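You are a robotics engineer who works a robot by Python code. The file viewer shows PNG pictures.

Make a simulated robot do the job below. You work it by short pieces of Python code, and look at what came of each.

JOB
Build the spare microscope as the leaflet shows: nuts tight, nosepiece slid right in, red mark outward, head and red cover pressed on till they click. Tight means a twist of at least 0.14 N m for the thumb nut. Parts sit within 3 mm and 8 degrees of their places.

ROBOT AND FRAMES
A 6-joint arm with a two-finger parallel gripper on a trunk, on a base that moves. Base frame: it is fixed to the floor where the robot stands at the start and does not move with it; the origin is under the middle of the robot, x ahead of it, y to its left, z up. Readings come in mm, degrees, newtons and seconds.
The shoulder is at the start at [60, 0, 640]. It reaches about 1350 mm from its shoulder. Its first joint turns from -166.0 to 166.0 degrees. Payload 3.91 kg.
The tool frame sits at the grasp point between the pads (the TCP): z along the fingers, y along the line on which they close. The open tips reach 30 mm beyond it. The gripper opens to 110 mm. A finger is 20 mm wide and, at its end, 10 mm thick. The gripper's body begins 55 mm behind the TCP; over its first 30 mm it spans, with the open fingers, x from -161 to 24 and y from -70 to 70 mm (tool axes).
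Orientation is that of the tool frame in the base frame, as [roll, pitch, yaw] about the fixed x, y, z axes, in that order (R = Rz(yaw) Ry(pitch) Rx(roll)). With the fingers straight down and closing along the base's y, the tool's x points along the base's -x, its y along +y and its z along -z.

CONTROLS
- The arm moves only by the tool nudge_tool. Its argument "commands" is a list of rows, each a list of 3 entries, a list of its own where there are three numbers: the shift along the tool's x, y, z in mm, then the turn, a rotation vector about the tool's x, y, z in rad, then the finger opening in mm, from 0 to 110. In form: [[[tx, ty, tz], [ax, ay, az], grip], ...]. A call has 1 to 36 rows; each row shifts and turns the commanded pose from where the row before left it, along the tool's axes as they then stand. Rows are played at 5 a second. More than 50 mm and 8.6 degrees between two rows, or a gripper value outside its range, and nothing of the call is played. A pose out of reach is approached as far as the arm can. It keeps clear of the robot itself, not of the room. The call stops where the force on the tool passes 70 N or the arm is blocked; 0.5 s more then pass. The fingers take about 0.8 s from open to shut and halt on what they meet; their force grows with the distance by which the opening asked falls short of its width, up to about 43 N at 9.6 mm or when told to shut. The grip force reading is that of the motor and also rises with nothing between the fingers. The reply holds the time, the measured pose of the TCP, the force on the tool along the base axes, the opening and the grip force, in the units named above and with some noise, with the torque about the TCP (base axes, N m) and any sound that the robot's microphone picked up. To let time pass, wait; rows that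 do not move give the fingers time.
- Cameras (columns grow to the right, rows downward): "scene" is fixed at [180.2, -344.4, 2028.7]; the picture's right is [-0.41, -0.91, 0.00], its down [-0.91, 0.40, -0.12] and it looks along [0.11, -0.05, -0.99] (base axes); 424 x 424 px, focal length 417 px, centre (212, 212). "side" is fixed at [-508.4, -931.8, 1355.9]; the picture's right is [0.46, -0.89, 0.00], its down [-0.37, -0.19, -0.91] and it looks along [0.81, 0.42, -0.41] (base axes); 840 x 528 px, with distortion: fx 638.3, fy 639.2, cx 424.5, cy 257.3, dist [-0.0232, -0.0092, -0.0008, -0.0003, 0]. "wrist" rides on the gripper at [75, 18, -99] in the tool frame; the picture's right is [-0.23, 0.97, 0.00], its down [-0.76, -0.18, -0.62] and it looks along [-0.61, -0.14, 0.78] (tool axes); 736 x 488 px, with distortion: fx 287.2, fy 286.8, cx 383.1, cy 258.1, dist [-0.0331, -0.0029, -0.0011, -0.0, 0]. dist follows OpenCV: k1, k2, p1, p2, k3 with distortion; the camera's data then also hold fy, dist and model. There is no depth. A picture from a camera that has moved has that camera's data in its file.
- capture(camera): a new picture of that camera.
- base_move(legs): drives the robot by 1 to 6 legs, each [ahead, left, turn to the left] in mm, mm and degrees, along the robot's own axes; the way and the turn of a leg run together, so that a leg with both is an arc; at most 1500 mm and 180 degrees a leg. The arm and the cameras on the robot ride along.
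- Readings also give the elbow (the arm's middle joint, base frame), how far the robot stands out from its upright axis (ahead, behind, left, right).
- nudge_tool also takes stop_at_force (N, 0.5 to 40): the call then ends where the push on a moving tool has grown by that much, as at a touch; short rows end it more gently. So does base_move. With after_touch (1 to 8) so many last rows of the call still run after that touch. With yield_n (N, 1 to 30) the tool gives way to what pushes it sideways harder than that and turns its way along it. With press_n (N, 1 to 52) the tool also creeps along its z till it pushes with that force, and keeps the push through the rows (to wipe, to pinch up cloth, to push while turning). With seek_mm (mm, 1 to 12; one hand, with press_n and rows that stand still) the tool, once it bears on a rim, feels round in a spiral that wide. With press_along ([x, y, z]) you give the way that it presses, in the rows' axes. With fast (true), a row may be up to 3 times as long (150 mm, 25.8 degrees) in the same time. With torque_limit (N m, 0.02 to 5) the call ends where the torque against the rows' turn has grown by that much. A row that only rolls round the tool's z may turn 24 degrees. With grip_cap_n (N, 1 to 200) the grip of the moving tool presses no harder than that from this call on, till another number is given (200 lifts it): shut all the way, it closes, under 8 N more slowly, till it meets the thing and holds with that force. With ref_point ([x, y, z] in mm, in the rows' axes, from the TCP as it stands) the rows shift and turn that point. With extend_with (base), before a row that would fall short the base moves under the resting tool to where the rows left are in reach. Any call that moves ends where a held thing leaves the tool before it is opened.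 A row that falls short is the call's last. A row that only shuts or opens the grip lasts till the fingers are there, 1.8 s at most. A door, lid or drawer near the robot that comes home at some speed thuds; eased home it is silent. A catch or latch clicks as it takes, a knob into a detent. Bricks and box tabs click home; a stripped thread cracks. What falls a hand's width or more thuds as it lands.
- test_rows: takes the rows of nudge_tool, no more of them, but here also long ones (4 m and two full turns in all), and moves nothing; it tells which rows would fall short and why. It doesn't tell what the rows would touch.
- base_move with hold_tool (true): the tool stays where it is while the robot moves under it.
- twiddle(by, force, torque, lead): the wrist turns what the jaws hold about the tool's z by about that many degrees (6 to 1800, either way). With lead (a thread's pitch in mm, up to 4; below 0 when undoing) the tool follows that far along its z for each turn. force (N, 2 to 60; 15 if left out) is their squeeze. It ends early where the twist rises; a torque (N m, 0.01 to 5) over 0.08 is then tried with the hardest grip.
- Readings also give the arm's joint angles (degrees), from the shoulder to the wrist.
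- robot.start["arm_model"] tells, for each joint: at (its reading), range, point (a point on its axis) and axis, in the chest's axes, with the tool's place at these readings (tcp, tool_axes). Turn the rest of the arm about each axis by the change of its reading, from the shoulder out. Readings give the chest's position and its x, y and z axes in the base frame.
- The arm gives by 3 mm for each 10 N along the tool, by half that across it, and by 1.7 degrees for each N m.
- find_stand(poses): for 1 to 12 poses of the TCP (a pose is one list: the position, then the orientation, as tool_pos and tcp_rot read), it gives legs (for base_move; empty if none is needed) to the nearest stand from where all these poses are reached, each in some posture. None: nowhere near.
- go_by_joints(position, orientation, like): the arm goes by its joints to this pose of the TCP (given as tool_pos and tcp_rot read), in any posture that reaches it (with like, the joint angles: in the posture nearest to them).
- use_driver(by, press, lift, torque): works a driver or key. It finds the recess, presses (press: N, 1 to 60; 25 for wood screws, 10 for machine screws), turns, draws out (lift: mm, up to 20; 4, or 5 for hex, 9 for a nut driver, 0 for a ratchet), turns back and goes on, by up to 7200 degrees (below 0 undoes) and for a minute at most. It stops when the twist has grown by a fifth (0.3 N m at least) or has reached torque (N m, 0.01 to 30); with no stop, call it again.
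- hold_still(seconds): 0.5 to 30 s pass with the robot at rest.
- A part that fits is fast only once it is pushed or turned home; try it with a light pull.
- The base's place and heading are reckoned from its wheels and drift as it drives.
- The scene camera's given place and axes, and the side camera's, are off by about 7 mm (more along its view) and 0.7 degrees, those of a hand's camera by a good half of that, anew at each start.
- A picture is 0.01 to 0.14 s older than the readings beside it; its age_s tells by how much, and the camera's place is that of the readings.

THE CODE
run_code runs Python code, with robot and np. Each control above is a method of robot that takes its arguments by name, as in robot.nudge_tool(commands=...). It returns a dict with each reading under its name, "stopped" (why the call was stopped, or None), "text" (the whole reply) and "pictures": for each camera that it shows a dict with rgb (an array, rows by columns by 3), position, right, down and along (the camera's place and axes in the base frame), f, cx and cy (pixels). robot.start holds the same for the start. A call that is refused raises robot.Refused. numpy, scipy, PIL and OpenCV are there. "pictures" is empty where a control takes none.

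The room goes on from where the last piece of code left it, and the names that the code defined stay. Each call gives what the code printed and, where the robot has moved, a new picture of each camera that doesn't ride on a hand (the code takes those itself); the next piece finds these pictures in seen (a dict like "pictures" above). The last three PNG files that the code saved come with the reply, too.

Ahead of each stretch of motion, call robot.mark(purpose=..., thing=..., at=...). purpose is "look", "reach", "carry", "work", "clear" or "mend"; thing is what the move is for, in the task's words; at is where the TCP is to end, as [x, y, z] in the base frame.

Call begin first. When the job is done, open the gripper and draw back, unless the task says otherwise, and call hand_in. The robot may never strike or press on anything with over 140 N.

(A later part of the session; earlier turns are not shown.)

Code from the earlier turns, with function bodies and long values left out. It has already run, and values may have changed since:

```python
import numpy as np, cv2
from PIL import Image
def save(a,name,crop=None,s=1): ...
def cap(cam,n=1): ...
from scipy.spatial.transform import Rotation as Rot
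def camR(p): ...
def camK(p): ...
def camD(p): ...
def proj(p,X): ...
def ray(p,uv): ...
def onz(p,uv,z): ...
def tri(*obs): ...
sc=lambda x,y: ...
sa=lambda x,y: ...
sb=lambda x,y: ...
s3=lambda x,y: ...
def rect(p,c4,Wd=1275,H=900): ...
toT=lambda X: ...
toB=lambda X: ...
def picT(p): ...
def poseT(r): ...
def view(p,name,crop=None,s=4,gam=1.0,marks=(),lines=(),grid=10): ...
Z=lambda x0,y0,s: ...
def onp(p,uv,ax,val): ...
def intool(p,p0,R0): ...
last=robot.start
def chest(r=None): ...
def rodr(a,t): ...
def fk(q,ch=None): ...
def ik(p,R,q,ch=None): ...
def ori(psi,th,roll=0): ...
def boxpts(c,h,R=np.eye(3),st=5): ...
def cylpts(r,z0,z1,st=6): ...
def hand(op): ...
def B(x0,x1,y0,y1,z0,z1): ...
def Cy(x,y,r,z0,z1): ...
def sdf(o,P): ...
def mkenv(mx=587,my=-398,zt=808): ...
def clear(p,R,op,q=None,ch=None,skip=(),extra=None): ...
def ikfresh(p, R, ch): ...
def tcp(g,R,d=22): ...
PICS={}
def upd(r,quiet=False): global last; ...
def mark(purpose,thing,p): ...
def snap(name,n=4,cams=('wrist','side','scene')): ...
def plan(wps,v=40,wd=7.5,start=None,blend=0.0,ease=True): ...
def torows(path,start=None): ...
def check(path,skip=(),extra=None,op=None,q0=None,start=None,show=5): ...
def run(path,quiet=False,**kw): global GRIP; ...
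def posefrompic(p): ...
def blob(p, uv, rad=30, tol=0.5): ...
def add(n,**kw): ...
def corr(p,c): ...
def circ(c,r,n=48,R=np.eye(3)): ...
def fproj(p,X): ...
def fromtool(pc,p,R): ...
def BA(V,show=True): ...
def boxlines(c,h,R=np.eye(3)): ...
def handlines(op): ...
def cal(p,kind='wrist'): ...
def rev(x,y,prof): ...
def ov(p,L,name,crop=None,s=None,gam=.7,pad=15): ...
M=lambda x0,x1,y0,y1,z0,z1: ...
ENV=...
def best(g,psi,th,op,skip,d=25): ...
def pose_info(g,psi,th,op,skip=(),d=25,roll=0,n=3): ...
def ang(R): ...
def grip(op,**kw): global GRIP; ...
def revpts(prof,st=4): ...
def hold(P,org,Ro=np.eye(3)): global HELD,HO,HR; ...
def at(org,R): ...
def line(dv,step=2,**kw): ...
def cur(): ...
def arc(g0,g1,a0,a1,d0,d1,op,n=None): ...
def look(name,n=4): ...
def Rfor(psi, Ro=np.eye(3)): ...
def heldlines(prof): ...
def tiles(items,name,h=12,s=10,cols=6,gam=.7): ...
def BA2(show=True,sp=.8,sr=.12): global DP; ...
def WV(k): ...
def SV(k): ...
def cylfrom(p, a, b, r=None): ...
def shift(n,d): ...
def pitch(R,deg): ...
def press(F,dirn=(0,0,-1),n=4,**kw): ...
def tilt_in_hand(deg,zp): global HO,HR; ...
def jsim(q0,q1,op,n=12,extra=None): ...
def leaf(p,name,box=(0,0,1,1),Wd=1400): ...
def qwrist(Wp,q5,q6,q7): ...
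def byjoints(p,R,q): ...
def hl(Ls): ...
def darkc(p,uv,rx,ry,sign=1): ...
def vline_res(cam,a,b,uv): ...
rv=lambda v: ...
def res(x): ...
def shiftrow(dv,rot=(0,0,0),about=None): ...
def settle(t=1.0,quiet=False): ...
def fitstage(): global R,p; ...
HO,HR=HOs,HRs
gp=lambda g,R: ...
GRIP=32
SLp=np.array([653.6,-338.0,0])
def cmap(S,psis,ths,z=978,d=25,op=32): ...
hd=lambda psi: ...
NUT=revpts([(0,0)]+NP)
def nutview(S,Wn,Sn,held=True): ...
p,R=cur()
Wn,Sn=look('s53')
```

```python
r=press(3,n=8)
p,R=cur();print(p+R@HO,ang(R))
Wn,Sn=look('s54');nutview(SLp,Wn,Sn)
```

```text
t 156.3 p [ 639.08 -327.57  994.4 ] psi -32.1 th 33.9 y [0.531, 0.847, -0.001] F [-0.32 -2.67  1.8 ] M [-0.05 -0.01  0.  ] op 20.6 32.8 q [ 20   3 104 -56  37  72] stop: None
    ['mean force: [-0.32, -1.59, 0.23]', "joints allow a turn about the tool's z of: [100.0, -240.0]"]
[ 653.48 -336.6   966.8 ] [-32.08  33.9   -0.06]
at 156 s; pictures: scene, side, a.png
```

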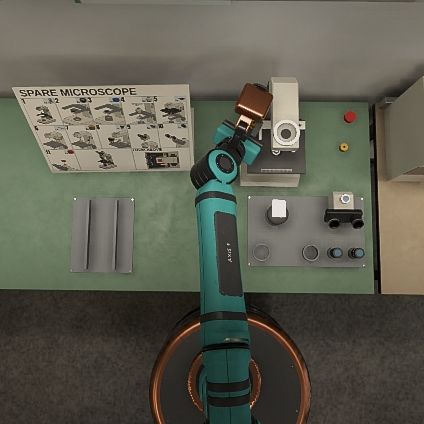

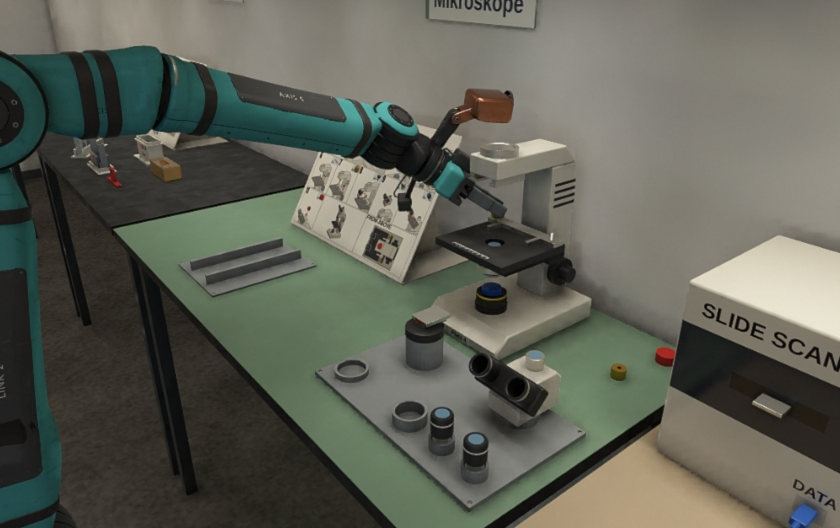

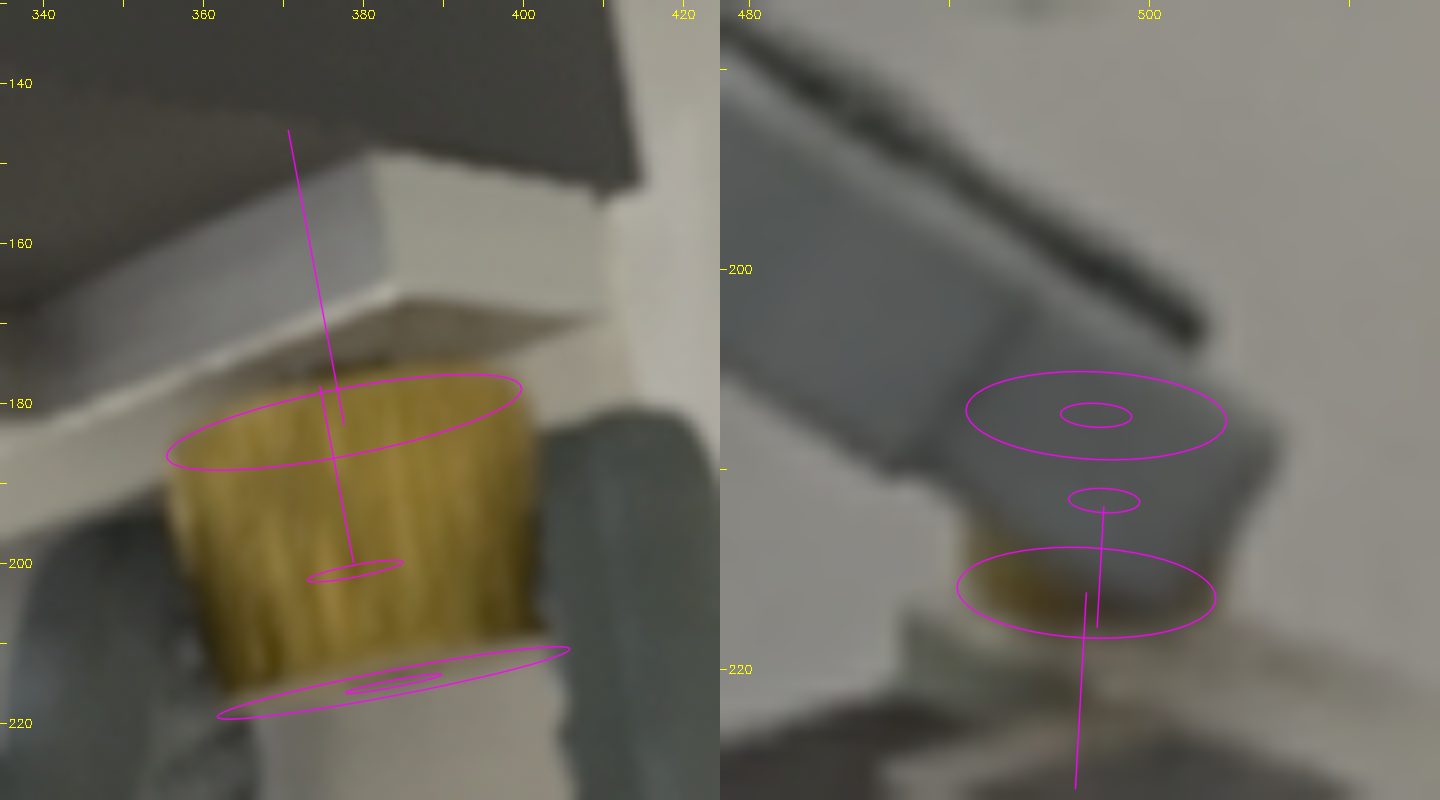

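```python
def nutM(r,S):
    p,R=poseT(r);F=np.array(toT(r['ft_force']));M=np.array(Rot.from_euler('z',24.5,degrees=True).as_matrix()@np.array(r['moment']))
    return np.round(M+np.cross((p-(S+[0,0,974]))/1000,F),3)
print(toT([1,0,0]),Rot.from_euler('z',24.5,degrees=True).as_matrix()@np.array([1,0,0]), last['moment'])
p,R=cur();o=p+R@HO
W=[]
for k in range(1,7):
    Rk=rv([0,0,-43*k/6])@R; ok=o+np.array([0,-0.7,0])*min(1,k/2)
    W.append((ok-Rk@HO,Rk,0))
check(W,skip=(),op=21,show=8)
print(list(ENV))
```

```text
[0.91 0.41 0.  ] [0.91 0.41 0.  ] [-0.05, 0.01, 0.0]
rows 6 qmin [ 14.   3.  89. -60.  37.  72.] qmax [ 20.  15. 104. -56.  78. 100.] end [ 14.  15.  89. -58.  78. 100.] maxstep 7.0 
  clear [(5.1, 0, 'fing', 'barS'), (5.1, 0, 'fing', 'clipL'), (6.6, 4, 'fing', 'studL'), (12.8, 1, 'fing', 'stageS'), (17.1, 5, 'cam', 'leaflet'), (22.1, 5, 'fing', 'column'), (23.4, 0, 'body', 'rails'), (26.0, 3, 'fing', 'forkB')]
['table', 'wall', 'scanner', 'leaflet', 'base', 'baseF', 'column', 'over', 'rails', 'topring', 'forkL', 'forkR', 'forkB', 'cring', 'cbr', 'lring', 'knob', 'studL', 'studR', 'tray', 'nose', 'noseT', 'ep1', 'ep2', 'head', 'headT', 'bino', 'h1', 'h2', 'nut2', 'red', 'tubeL', 'tubeR', 'lampS', 'filS', 'condS', 'condSC', 'condST', 'stray', 'rail1', 'rail2', 'stageS', 'barS', 'clipL', 'clipR']
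at 156 s; pictures: none, as the robot has not moved
```

```python
def swing(dpsi,dv=(0,0,0),n=None,ref=None,F=3,**kw):
    """turn about the vertical through ref (tool coords)"""
    p,R=cur();ref=HO if ref is None else np.array(ref);n=n or int(np.ceil(abs(dpsi)/8.2));rows=[]
    ax=R.T@np.array([0,0,1.])
    for k in range(n):
        Rk=rv([0,0,dpsi*k/n])@R
        rows.append([(Rk.T@np.array(dv,float)/n).tolist(),(ax*np.radians(dpsi/n)).tolist(),GRIP])
    if F: kw.update(press_n=F,press_along=(-ax).tolist())
    return upd(robot.nudge_tool(commands=rows,ref_point=ref.tolist(),**kw))
mark('work','thumb nut',W[-1][0])
r=swing(-43,(0,-.7,0),torque_limit=0.25)
p,R=cur();print(p+R@HO,ang(R),nutM(r,SLp))
Wn,Sn=look('s55');nutview(SLp,Wn,Sn)
```

```text
t 158.1 p [ 648.78 -320.63  995.2 ] psi -74.7 th 34.1 y [0.964, 0.267, -0.004] F [ 4.47  2.26 -0.8 ] M [0.01 0.12 0.12] op 20.6 32.3 q [ 14  14  90 -58  78  99] stop: None
    ["joints allow a turn about the tool's z of: [70.0, -270.0]"]
[ 653.2  -336.94  967.54] [-74.53  34.1   -0.22] [-0.05  0.22  0.03]
at 158 s; pictures: scene, side, a.png
```

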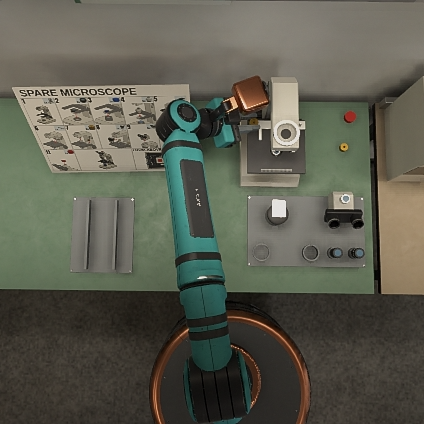

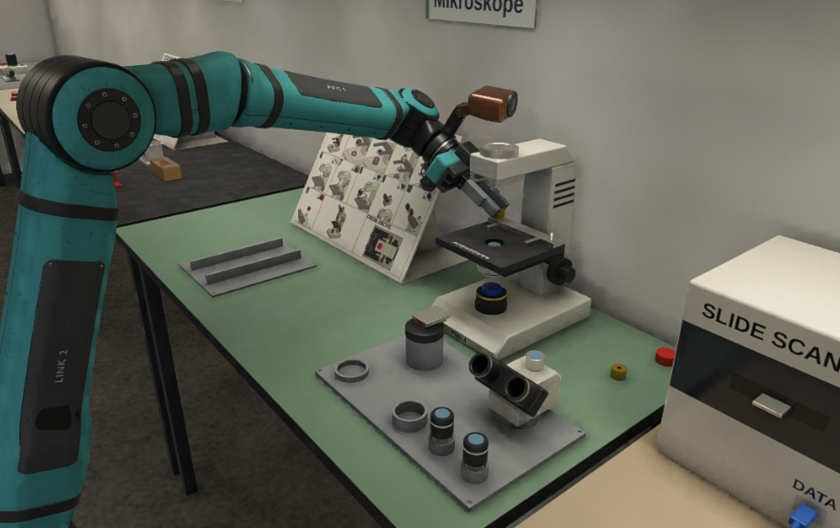

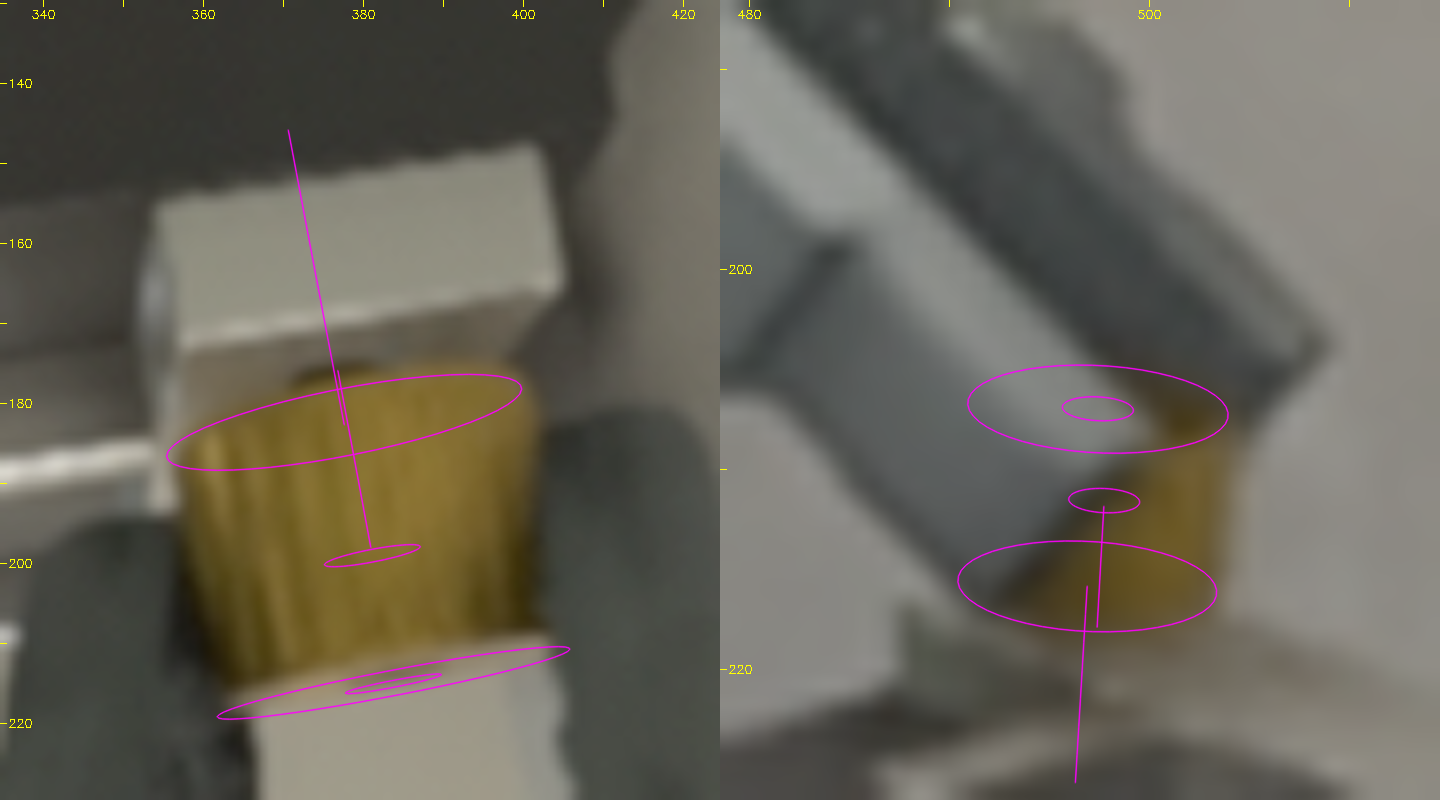

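```python
cmap(SLp,list(range(0,-130,-6)),[14,18,22,26,30,34,42,50,56])
```

```text
             0        -6       -12       -18       -24       -30       -36       -42       -48       -54       -60       -66       -72       -78       -84       -90       -96      -102      -108      -114      -120      -126
 14    4co/to    9co/to   15co/to   18bo/st   18bo/st   18bo/st   18bo/st   18bo/st   20bo/st   23fi/fo   23ca/le    8ca/le   -1ca/le   -3ca/le   -2ca/le  -16fo/le  -36fo/le  -53fo/le  -52fo/le  -50fo/le! -50fo/le! -51fo/le!
 18    6co/to   11co/to   16co/to   21co/to   23fi/fo   23fi/fo   23fi/fo   23fi/fo   23fi/fo   23fi/fo   23fi/fo   15ca/le    0ca/le   -3ca/le   -2ca/le   -8fo/le  -28fo/le  -47fo/le  -49fo/le  -50fo/le! -50fo/le! -49fo/le!
 22   10co/to   14co/to   18co/to   22bo/ra   23fi/fo   23fi/fo   23fi/fo   23fi/fo   23fi/fo   23fi/fo   23fi/fo   21ca/le    6ca/le   -2ca/le   -3ca/le   -2ca/le  -20fo/le  -39fo/le  -49fo/le  -46fo/le  -45fo/le! -44fo/le!
 26    7bo/ra    9bo/ra   11bo/ra   15bo/ra   21bo/ra   23fi/fo   23fi/fo   23fi/fo   23fi/fo   23fi/fo   23fi/fo   23fi/fo   12ca/le   -2ca/le   -2ca/le   -2ca/le  -11fo/le  -30fo/le  -43wr/le  -37wr/le  -34fo/le! -36fo/wa!
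 30    0bo/ra    1bo/ra    4bo/ra    8bo/ra   16bo/ra   23fi/fo   23fi/fo   23fi/fo   23fi/fo   23fi/fo   23fi/fo   23fi/fo   18ca/le    3ca/le   -2ca/le   -2ca/le   -3fo/le  -18fo/le  -29wr/le  -28wr/le  -21fo/le! -32fo/wa!
 34   -6bo/ra   -5bo/ra   -2bo/ra    3bo/ra   12bo/ra   19bo/ra   23fi/fo   23fi/fo   23fi/fo   23fi/fo   23fi/fo   23fi/fo   23fi/fo    9ca/le   -2ca/le   -3ca/le   -2ca/le   -8wr/le  -17wr/le  -17wr/le  -10fo/wa! -27fo/wa!
 42   -9bo/ov   -9bo/ov   -7bo/ov   -2bo/ra    4bo/ra   10bo/ra   17bo/ra   23bo/ra   23fi/fo   23fi/fo   23fi/fo   23fi/fo   23fi/fo   20ca/le    5ca/le   -2ca/le   -2ca/le    2ca/le    8wr/le    8wr/le    0fo/wa  -15fo/wa!
 50  -13bo/ov  -13bo/ov  -12bo/ov   -7bo/ov   -1bo/ov    3bo/ra    9bo/ra   14bo/ra   21bo/ra   23co/ov   23co/ov   23co/ov   23co/ov   22co/to   16ca/le    2ca/le    0ca/le    4ca/le   11fi/co   10fi/co   10fi/co   -1fo/wa 
 56  -13bo/ov  -13bo/ov  -13bo/ov  -11bo/ov   -6bo/ov   -1bo/ov    3bo/ra    8bo/ra   14bo/ra   18co/ov   18co/ov   18co/ov   18co/ov   18co/ov   15co/to   10co/to    7co/to    6co/to    6co/to    6co/to    6co/to    6co/to
at 158 s; pictures: none, as the robot has not moved
```

```python
gL=SLp+[0,0.3,979.5]
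p,R=cur();g0=p+R[:,2]*25
print(g0)
Wb=arc(g0,gL,(-74.6,34.1),(-10,26),25,24,32,n=8)
q1=check(Wb,skip=('studL',),show=8)
Wf=arc(gL,gL,(-10,26),(-72,26),24,24,21,n=8)
check(Wf,skip=('studL',),q0=q1,start=Wb[-1][:2],show=8)
for k,v in hand(32).items(): print(k,v.min(0),v.max(0))
```

```text
[ 654.24 -340.59  981.18]
rows 8 qmin [ 14.  -0.  90. -67.   9.  58.] qmax [ 26.  14. 111. -54.  78.  99.] end [ 26.  -0. 111. -54.   9.  58.] maxstep 15.0 
  clear [(3.6, 7, 'fing', 'barS'), (4.2, 5, 'fing', 'clipL'), (9.9, 7, 'body', 'rails'), (11.4, 7, 'fing', 'stageS'), (19.8, 7, 'fing', 'column'), (20.5, 7, 'copper', 'topring'), (20.7, 7, 'body', 'over'), (24.6, 7, 'fing', 'forkB')]
rows 8 qmin [ 13.  -0.  93. -74.   9.  58.] qmax [ 26.  14. 111. -54.  77. 103.] end [ 13.  14.  93. -66.  77. 103.] maxstep 19.0 
  clear [(3.6, 0, 'fing', 'barS'), (3.6, 2, 'fing', 'clipL'), (11.4, 0, 'body', 'rails'), (11.4, 0, 'fing', 'stageS'), (13.1, 7, 'cam', 'leaflet'), (21.5, 0, 'fing', 'column'), (22.2, 0, 'body', 'over'), (22.9, 0, 'copper', 'topring')]
body [ -23.5  -57.  -105. ] [ 23.5  57.  -56. ]
blk [ -47.   -15.  -104.5] [-23.   17.  -58.5]
flange [ -36.   -35.9 -165. ] [  36.    35.9 -105. ]
cam [  64.95    6.19 -126.24] [100.07  34.66 -95.29]
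cambr [  35.    8. -137.] [  85.   20. -127.]
copper [-157.66  -28.   -129.9 ] [-98.34  34.   -60.1 ]
coplens [-160.81  -10.95  -78.  ] [-133.     16.95  -68.  ]
copbr [-108.  -15. -142.] [ -32.   15. -118.]
fing [-12. -30. -55.] [12. 30. 30.]
at 158 s; pictures: none, as the robot has not moved
```

```python
gL=SLp+[0,0.3,981.5]
p,R=cur();g0=p+R[:,2]*25
Wb=[(p,R,33)]+arc(g0,gL,ang(R)[:2],(-13,27),25,24,33,n=8)
mark('work','thumb nut',Wb[-1][0])
r=run(Wb,grip_cap_n=200)
p,R=cur();print('err',p+R[:,2]*24-gL, 'tool',R.T@(p+R[:,2]*24-gL))
Wn,Sn=look('s56')
def nutview2(S,Wn,Sn,zb=966.5,name='a.png'):
    L=[circ(S+[0,0,zb],11),circ(S+[0,0,zb+16],11)]
    u=fproj(Sn,S+[0,0,975])[0];w=fproj(Wn,S+[0,0,972])[0].astype(int)
    a=ov(Wn,L,None,(w[0]-50,w[1]-50,w[0]+50,w[1]+50),8);b=ov(Sn,L,None,(int(u[0])-18,int(u[1])-20,int(u[0])+18,int(u[1])+20),20);Image.fromarray(np.hstack([a,b])).save(name)
nutview2(SLp,Wn,Sn)
```

```text
t 161.6 p [ 632.58 -334.05  992.3 ] psi -13.3 th 27.1 y [0.23, 0.973, 0.002] F [-0.7   0.34 -0.7 ] M [-0.01 -0.03  0.01] op 33.0 0.1 q [ 25   0 110 -58  14  64] stop: None
    ["joints allow a turn about the tool's z of: [110.0, -240.0]"]
err [-0.22 -1.25 -0.13] tool [ 0.08 -1.27  0.13]
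at 162 s; pictures: scene, side, a.png
```

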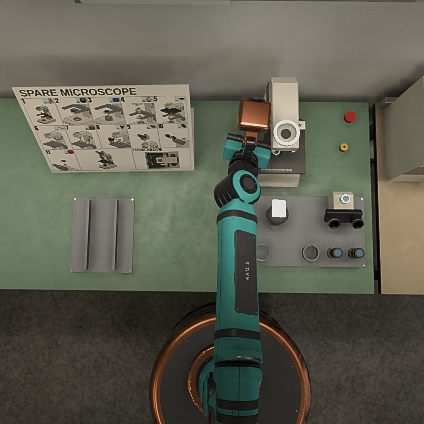

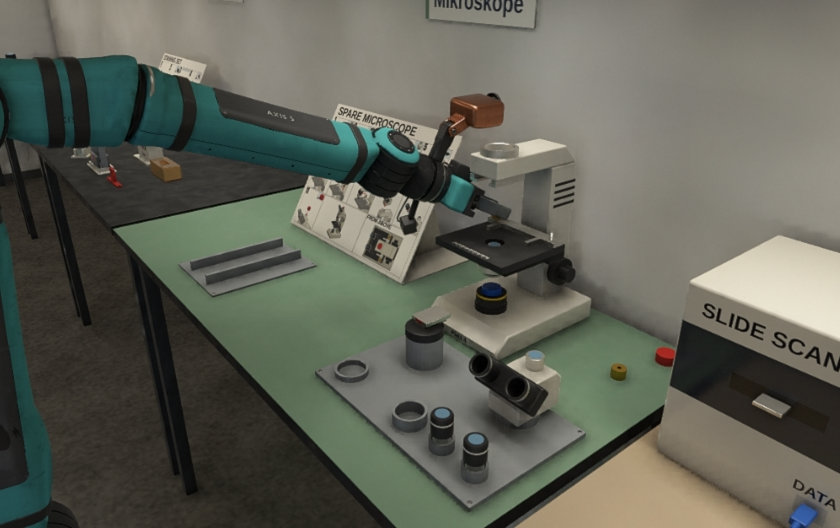

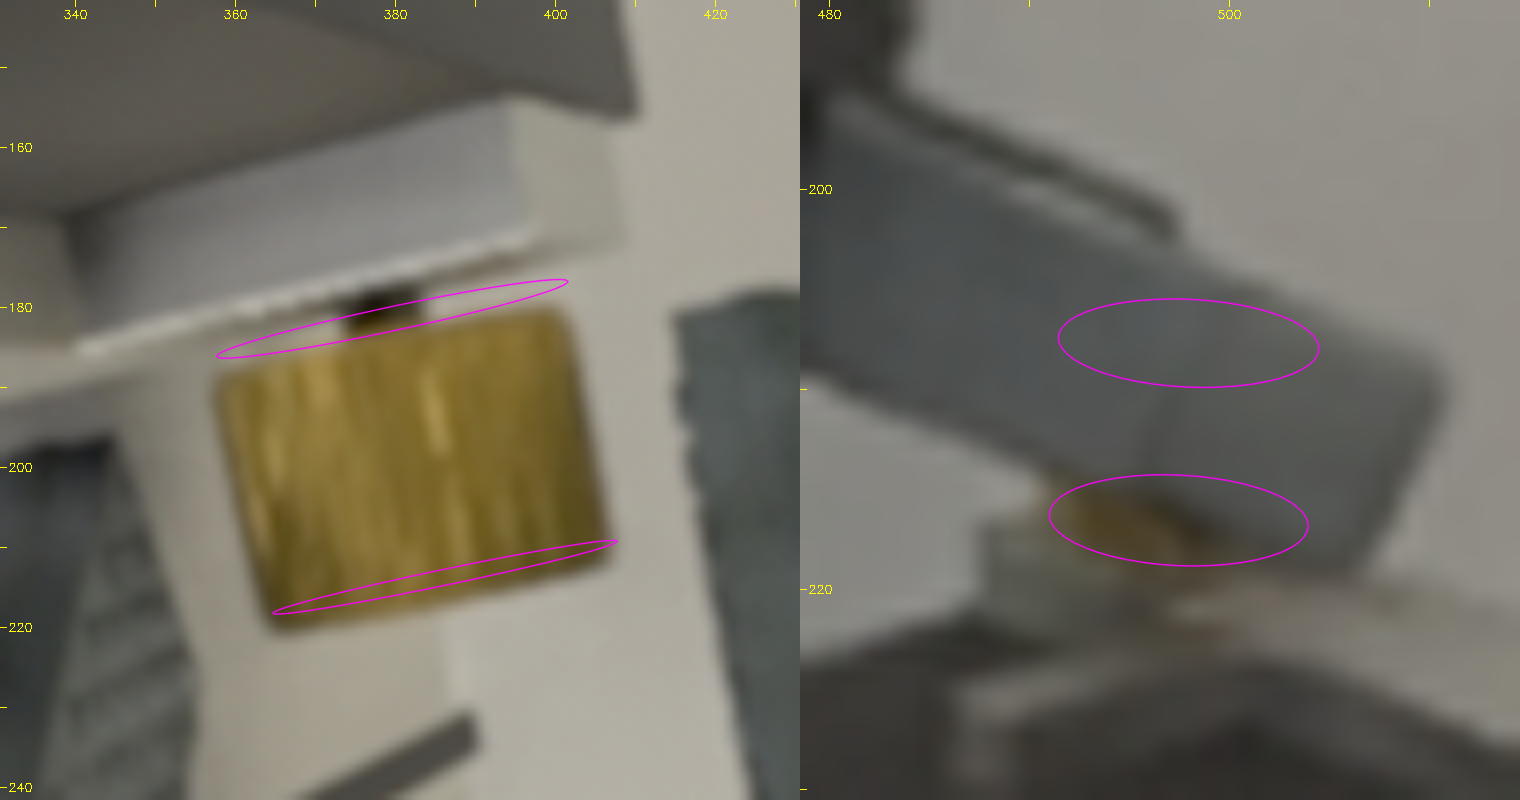

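```python
def fwd(g,a0,a1,op=18.5,d=24,n=8,off=(0,0,0),**kw):
    p,R=cur();g0=p+R[:,2]*d
    W=[(p,R,op)]+arc(g0,g+np.array(off,float),ang(R)[:2],a1,d,d,op,n=n)
    r=run(W,quiet=True,**kw);p,R=cur();S=g*[1,1,0]
    print('fwd t %.1f'%r['t'],'psi %.1f'%ang(R)[0],'err',p+R[:,2]*d-g,'F',toT(r['ft_force']),'Mnut',nutM(r,S),'op',r['opening'],r['gripper_force'],r['stopped'],[l for l in r['text'].split('\n') if 'sound' in l.lower() or 'heard' in l.lower()])
    return r
def back(g,a0,op=33,d=24,n=8,off=(0,0,0)):
    p,R=cur();g0=p+R[:,2]*d
    W=[(p,R,op)]+arc(g0,g+np.array(off,float),ang(R)[:2],a0,d,d,op,n=n)
    r=run(W,quiet=True);p,R=cur()
    print('back t %.1f'%r['t'],'psi %.1f'%ang(R)[0],'err',p+R[:,2]*d-g,'F',toT(r['ft_force']),r['stopped'])
    return r
A0,A1=(-13,27),(-73,27)
mark('work','thumb nut',tcp(gL,ori(*A1),24))
r=fwd(gL,A0,A1,torque_limit=0.4)
print(r['text'])
Wn,Sn=look('s57');nutview2(SLp,Wn,Sn)
```

```text
fwd t 164.1 psi -72.9 err [-0.33  1.53 -0.3 ] F [ 2.85  2.18 -0.7 ] Mnut [0.   0.14 0.05] op 20.9 10.8 None []
t: 164.1
tool_pos: [457.8, -555.6, 992.1]
tcp_rot: [-180.0, 63.0, 82.6]
ft_force: [3.5, 0.8, -0.7]
moment: [0.09, 0.06, 0.13]
opening: 20.9
gripper_force: 10.8
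joint angles: [12.9, 14.2, 0.0, 92.5, -65.2, 77.5, 102.9]
elbow: [-52.4, -253.9, 1203.2]
joints allow a turn about the tool's z of: [70.0, -270.0]
robot x, y, heading: [-293.2, -209.7, -0.2]
stands out: [831.0, 305.0, 305.0, 378.0]
chest position: [-229.1, -211.1, 638.9]
chest axes: [[1.0, -0.0012, -0.0048], [0.0012, 1.0, 0.0009], [0.0048, -0.0009, 1.0]]
at 164 s; pictures: scene, side, a.png
```

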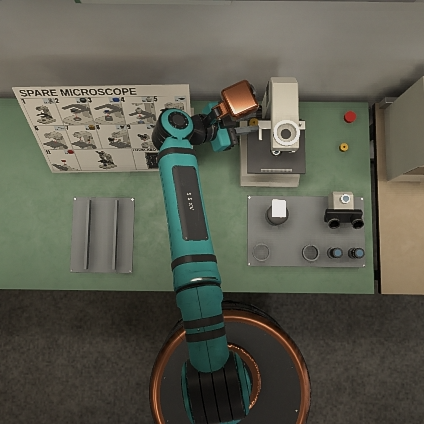

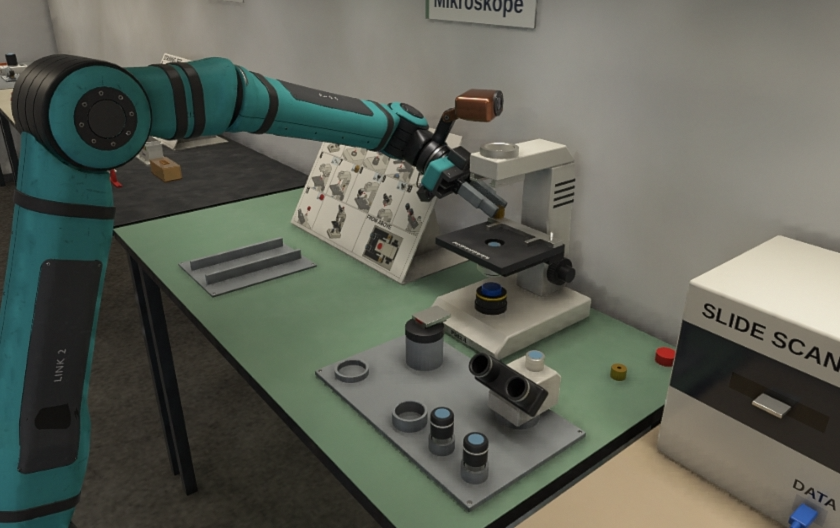

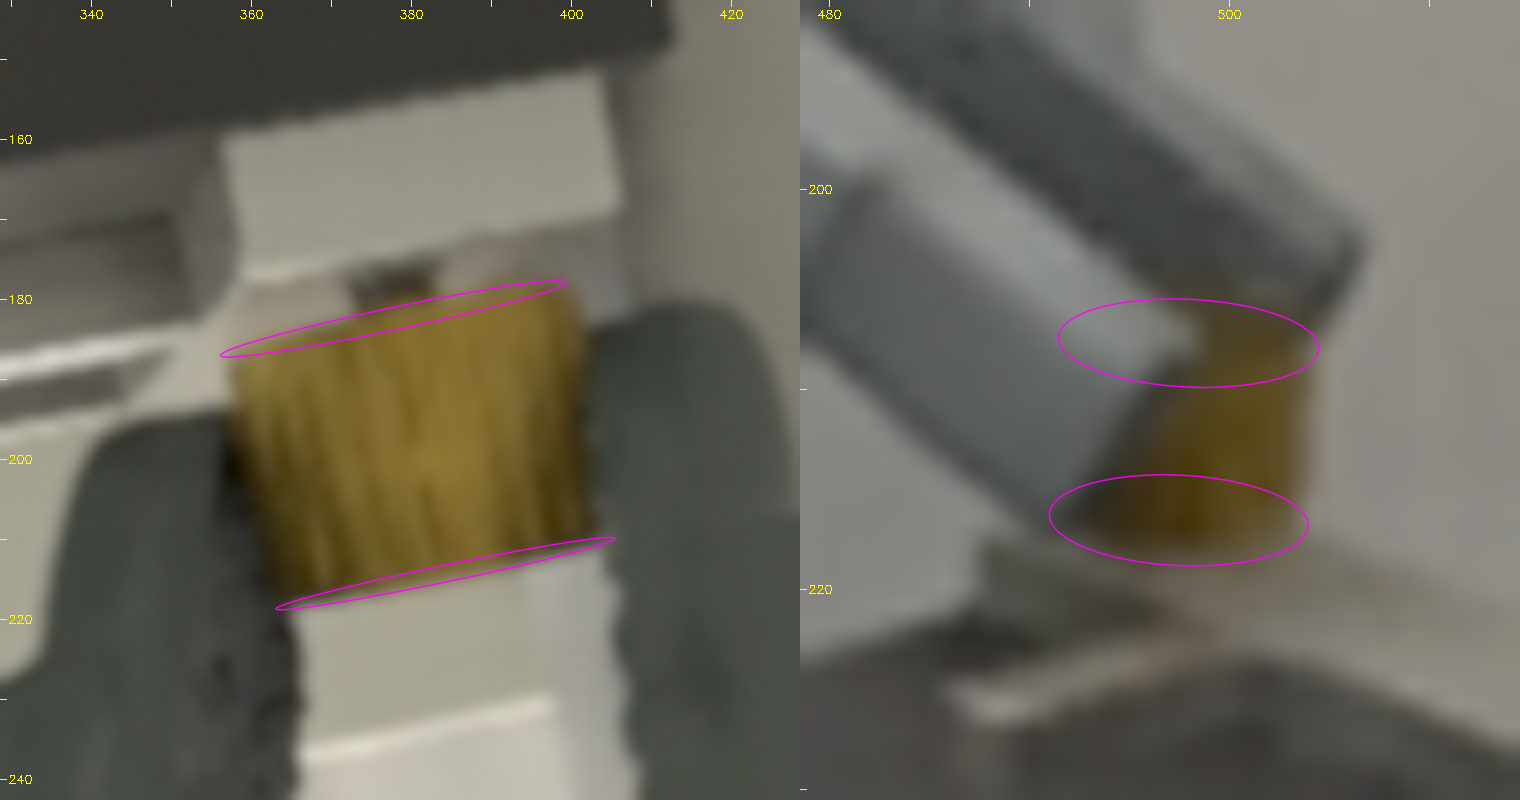

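```python
GP=[PICS['s56']['wrist']]
def wcap():
    return robot.capture(camera='wrist')['pictures']['wrist']
def strip(Ps,box=(345,150,425,230),s=6,name='a.png'):
    ims=[cv2.resize(np.asarray(P['rgb'])[box[1]:box[3],box[0]:box[2]],None,fx=s,fy=s,interpolation=cv2.INTER_CUBIC) for P in Ps]
    while len(ims)%4 and len(ims)>4: ims.append(ims[0]*0)
    rows=[np.hstack(ims[i:i+4]) for i in range(0,len(ims),4)]
    Image.fromarray(np.vstack(rows)).save(name)
import cv2
for k in range(2):
    r=back(gL,A0,off=(0,.6,0));GP.append(wcap())
    if r['stopped']: break
    r=fwd(gL,A0,A1,off=(.4,-.6,0),torque_limit=0.4)
    if r['stopped'] or nutM(r,SLp)[2]>0.11: break
else:
    r=back(gL,A0,off=(0,.6,0));GP.append(wcap())
strip(GP)
```

```text
back t 166.8 psi -13.3 err [-1.02 -0.57  0.82] F [-0.65 -0.74 -0.2 ] None
fwd t 169.2 psi -73.3 err [-0.18  0.43  1.51] F [-10.89   2.18   1.6 ] Mnut [-0.01 -0.02 -0.02] op 21.0 13.0 None []
back t 173.1 psi -12.5 err [ 0.99 -0.86 -0.61] F [ 0.36 -0.06 -0.2 ] None
fwd t 175.8 psi -73.0 err [ 0.21  0.95 -1.77] F [-0.56  0.74  0.4 ] Mnut [0.   0.07 0.01] op 20.9 13.1 None []
back t 178.3 psi -13.1 err [ 1.4  -0.13 -0.03] F [ 0.89 -0.26 -0.1 ] None
at 178 s; pictures: scene, side, a.png
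```

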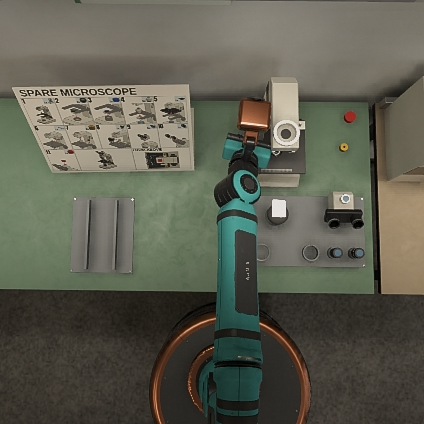

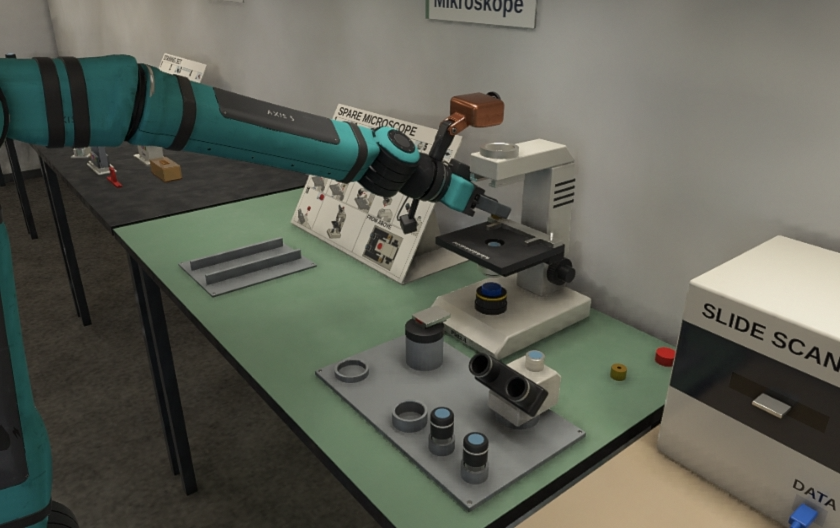

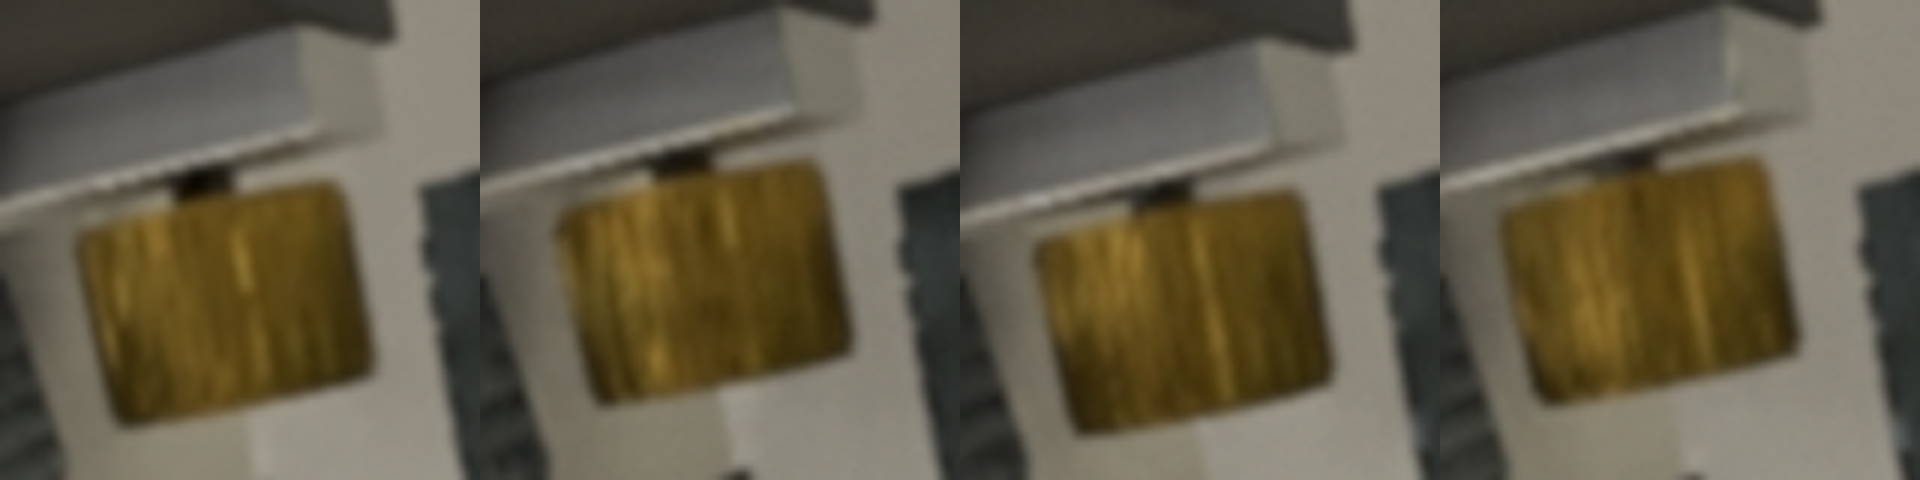

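```python
def fwd(g,a1,op=18.5,d=24,n=8,off=(0,0,0),gain=.5,close=True,**kw):
    p,R=cur();ey=R[:,1]@(p-g);dp=a1[0]-ang(R)[0];W=[(p,R,op)] if close else []
    for k in range(1,n+1):
        Q=rv([0,0,dp*k/n]);f=min(1,k/2)
        W.append((g+Q@(p-g-R[:,1]*ey*gain*f)+np.array(off,float)*f+[0,0,dp*k/n/360],Q@R,op))
    r=run(W,quiet=True,**kw);p,R=cur();S=g*[1,1,0]
    print('fwd t %.1f'%r['t'],'psi %.1f'%ang(R)[0],'err',p+R[:,2]*d-g,'F',toT(r['ft_force']),'Mnut',nutM(r,S),'op',r['opening'],r['gripper_force'],r['stopped'],[l for l in r['text'].split('\n') if 'sound' in l.lower() or 'heard' in l.lower()])
    return r
mark('work','thumb nut',tcp(gL,ori(*A1),24))
for k in range(6):
    r=fwd(gL,A1,off=(0,-1,0),torque_limit=0.4)
    if r['stopped'] or nutM(r,SLp)[2]>0.11: break
    r=back(gL,A0,off=(0,.6,0));GP.append(wcap())
    if r['stopped']: break
strip(GP[-8:])
```

```text
fwd t 180.8 psi -72.5 err [ 0.17 -0.17  0.99] F [2.01 5.97 0.  ] Mnut [-0.06  0.06  0.04] op 20.8 11.6 None []
back t 184.2 psi -13.4 err [ 0.61 -0.63 -1.12] F [ 0.28  0.35 -0.4 ] None
fwd t 186.8 psi -73.0 err [ 0.86 -1.15 -1.12] F [3.63 6.27 0.3 ] Mnut [ 0.01  0.09 -0.01] op 21.0 8.5 None []
back t 190.4 psi -13.1 err [-0.58 -1.11  0.34] F [ 0.41  0.07 -0.2 ] None
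fwd t 192.9 psi -72.6 err [-0.96  1.83 -0.27] F [ 9.03  7.19 -0.6 ] Mnut [0.02 0.14 0.02] op 21.3 10.4 None []
back t 196.3 psi -13.2 err [-1.63 -2.53  1.03] F [ 0.21 -0.45  0.1 ] None
fwd t 199.1 psi -73.2 err [-1.56  2.28  1.26] F [ 0.98  4.84 -0.3 ] Mnut [-0.01  0.1   0.02] op 20.8 11.5 None []
back t 202.2 psi -13.1 err [ 2.63 -1.41 -2.06] F [ 0.62 -0.16  0.1 ] None
fwd t 204.7 psi -72.4 err [ 1.28 -2.01 -1.27] F [8.14 7.45 0.5 ] Mnut [0.04 0.07 0.04] op 21.1 9.1 None []
back t 208.2 psi -13.3 err [-1.23 -0.04  0.74] F [ 0.12 -0.27  0.9 ] None
fwd t 210.7 psi -72.7 err [-1.09  0.33  0.17] F [ 4.74  3.59 -0.2 ] Mnut [-0.04  0.08  0.04] op 21.2 9.6 None []
back t 214.2 psi -13.2 err [ 0.09 -1.78 -0.02] F [-0.23 -0.22  0.2 ] None
at 214 s; pictures: scene, side, a.png
```

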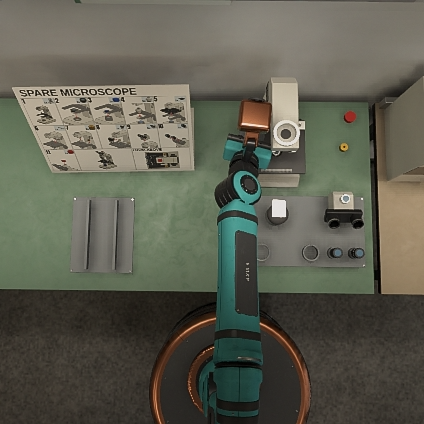

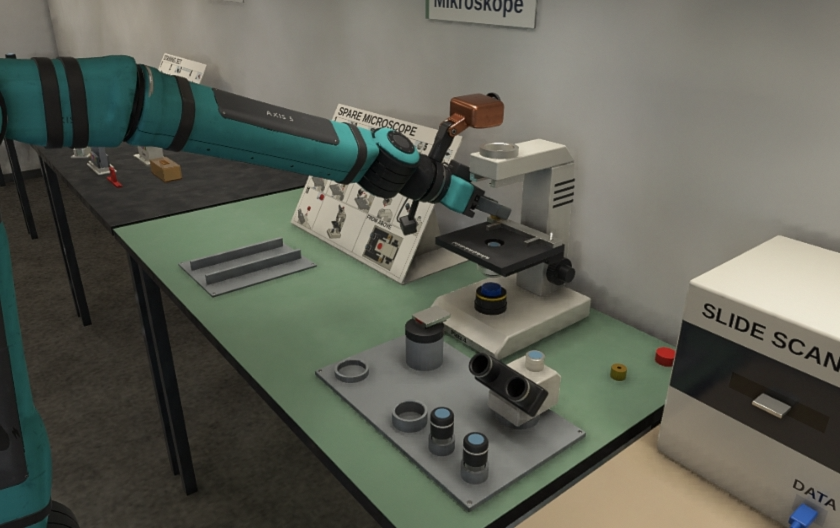

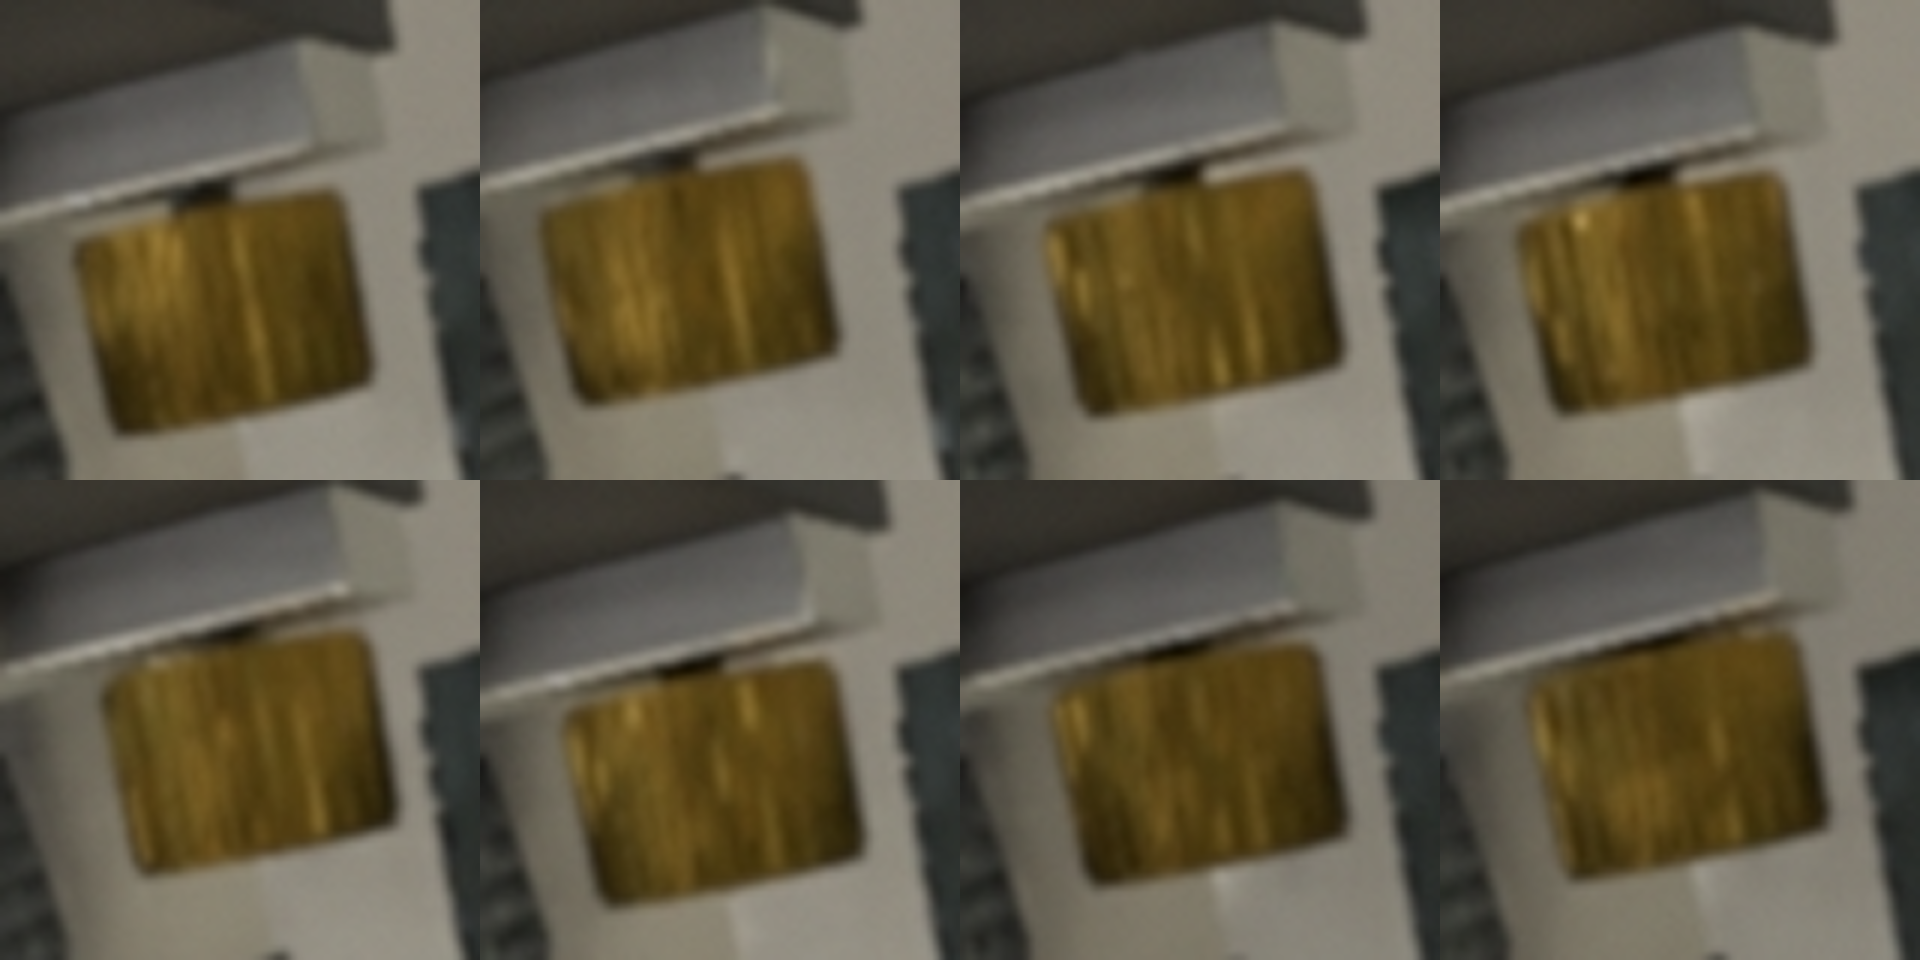

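```python
mark('work','thumb nut',tcp(gL,ori(*A1),24))
for k in range(7):
    r=fwd(gL,A1,off=(.4,-.1,0),torque_limit=0.4)
    if r['stopped'] or nutM(r,SLp)[2]>0.09: break
    r=back(gL,A0,off=(0,1.0,0));GP.append(wcap())
    if r['stopped']: break
strip(GP[-8:])
```

```text
fwd t 216.8 psi -72.7 err [-1.16  1.08  0.42] F [5.08 5.5  1.9 ] Mnut [-0.    0.1   0.01] op 20.9 13.9 None []
back t 220.2 psi -13.5 err [ 0.42 -1.3  -0.36] F [ 0.27  0.12 -0.6 ] None
fwd t 222.8 psi -72.7 err [-0.84  0.99 -0.33] F [-0.45  6.06  2.6 ] Mnut [-0.02  0.01 -0.  ] op 20.7 11.3 None []
back t 226.8 psi -13.3 err [-0.46 -1.71 -2.63] F [ 0.28  0.35 -0.7 ] None
fwd t 229.4 psi -73.4 err [-0.8  -1.45 -1.81] F [-3.65 -0.67  0.2 ] Mnut [ 0.   -0.03 -0.01] op 21.4 9.4 None []
back t 232.1 psi -12.7 err [ 1.78  3.87 -1.16] F [-0.    1.21  0.  ] None
fwd t 234.7 psi -73.5 err [-0.88 -0.31 -0.39] F [-8.38  0.79  0.4 ] Mnut [ 0.08  0.   -0.02] op 21.3 13.4 None []
back t 238.3 psi -12.5 err [ 3.05  0.71 -2.25] F [ 0.55  0.25 -0.1 ] None
fwd t 240.9 psi -73.0 err [ 0.02 -2.81 -0.61] F [-7.37  2.91 -1.6 ] Mnut [-0.03 -0.01 -0.02] op 21.3 12.9 None []
back t 244.4 psi -13.2 err [ 1.57  1.41 -0.06] F [ 0.5   0.12 -0.6 ] None
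fwd t 246.9 psi -73.2 err [-0.07 -0.45  0.38] F [-2.31 -0.72  1.8 ] Mnut [0.03 0.09 0.02] op 20.9 11.2 None []
back t 249.6 psi -12.4 err [0.77 0.16 0.58] F [ 0.31 -0.19  0.8 ] None
fwd t 252.2 psi -73.5 err [-0.3  -1.21  0.48] F [-6.72 -0.21  0.9 ] Mnut [ 0.06  0.04 -0.03] op 21.1 10.0 None []
back t 255.4 psi -12.6 err [ 2.05  0.04 -0.4 ] F [-0.16 -0.62 -0.4 ] None
at 255 s; pictures: scene, side, a.png
```

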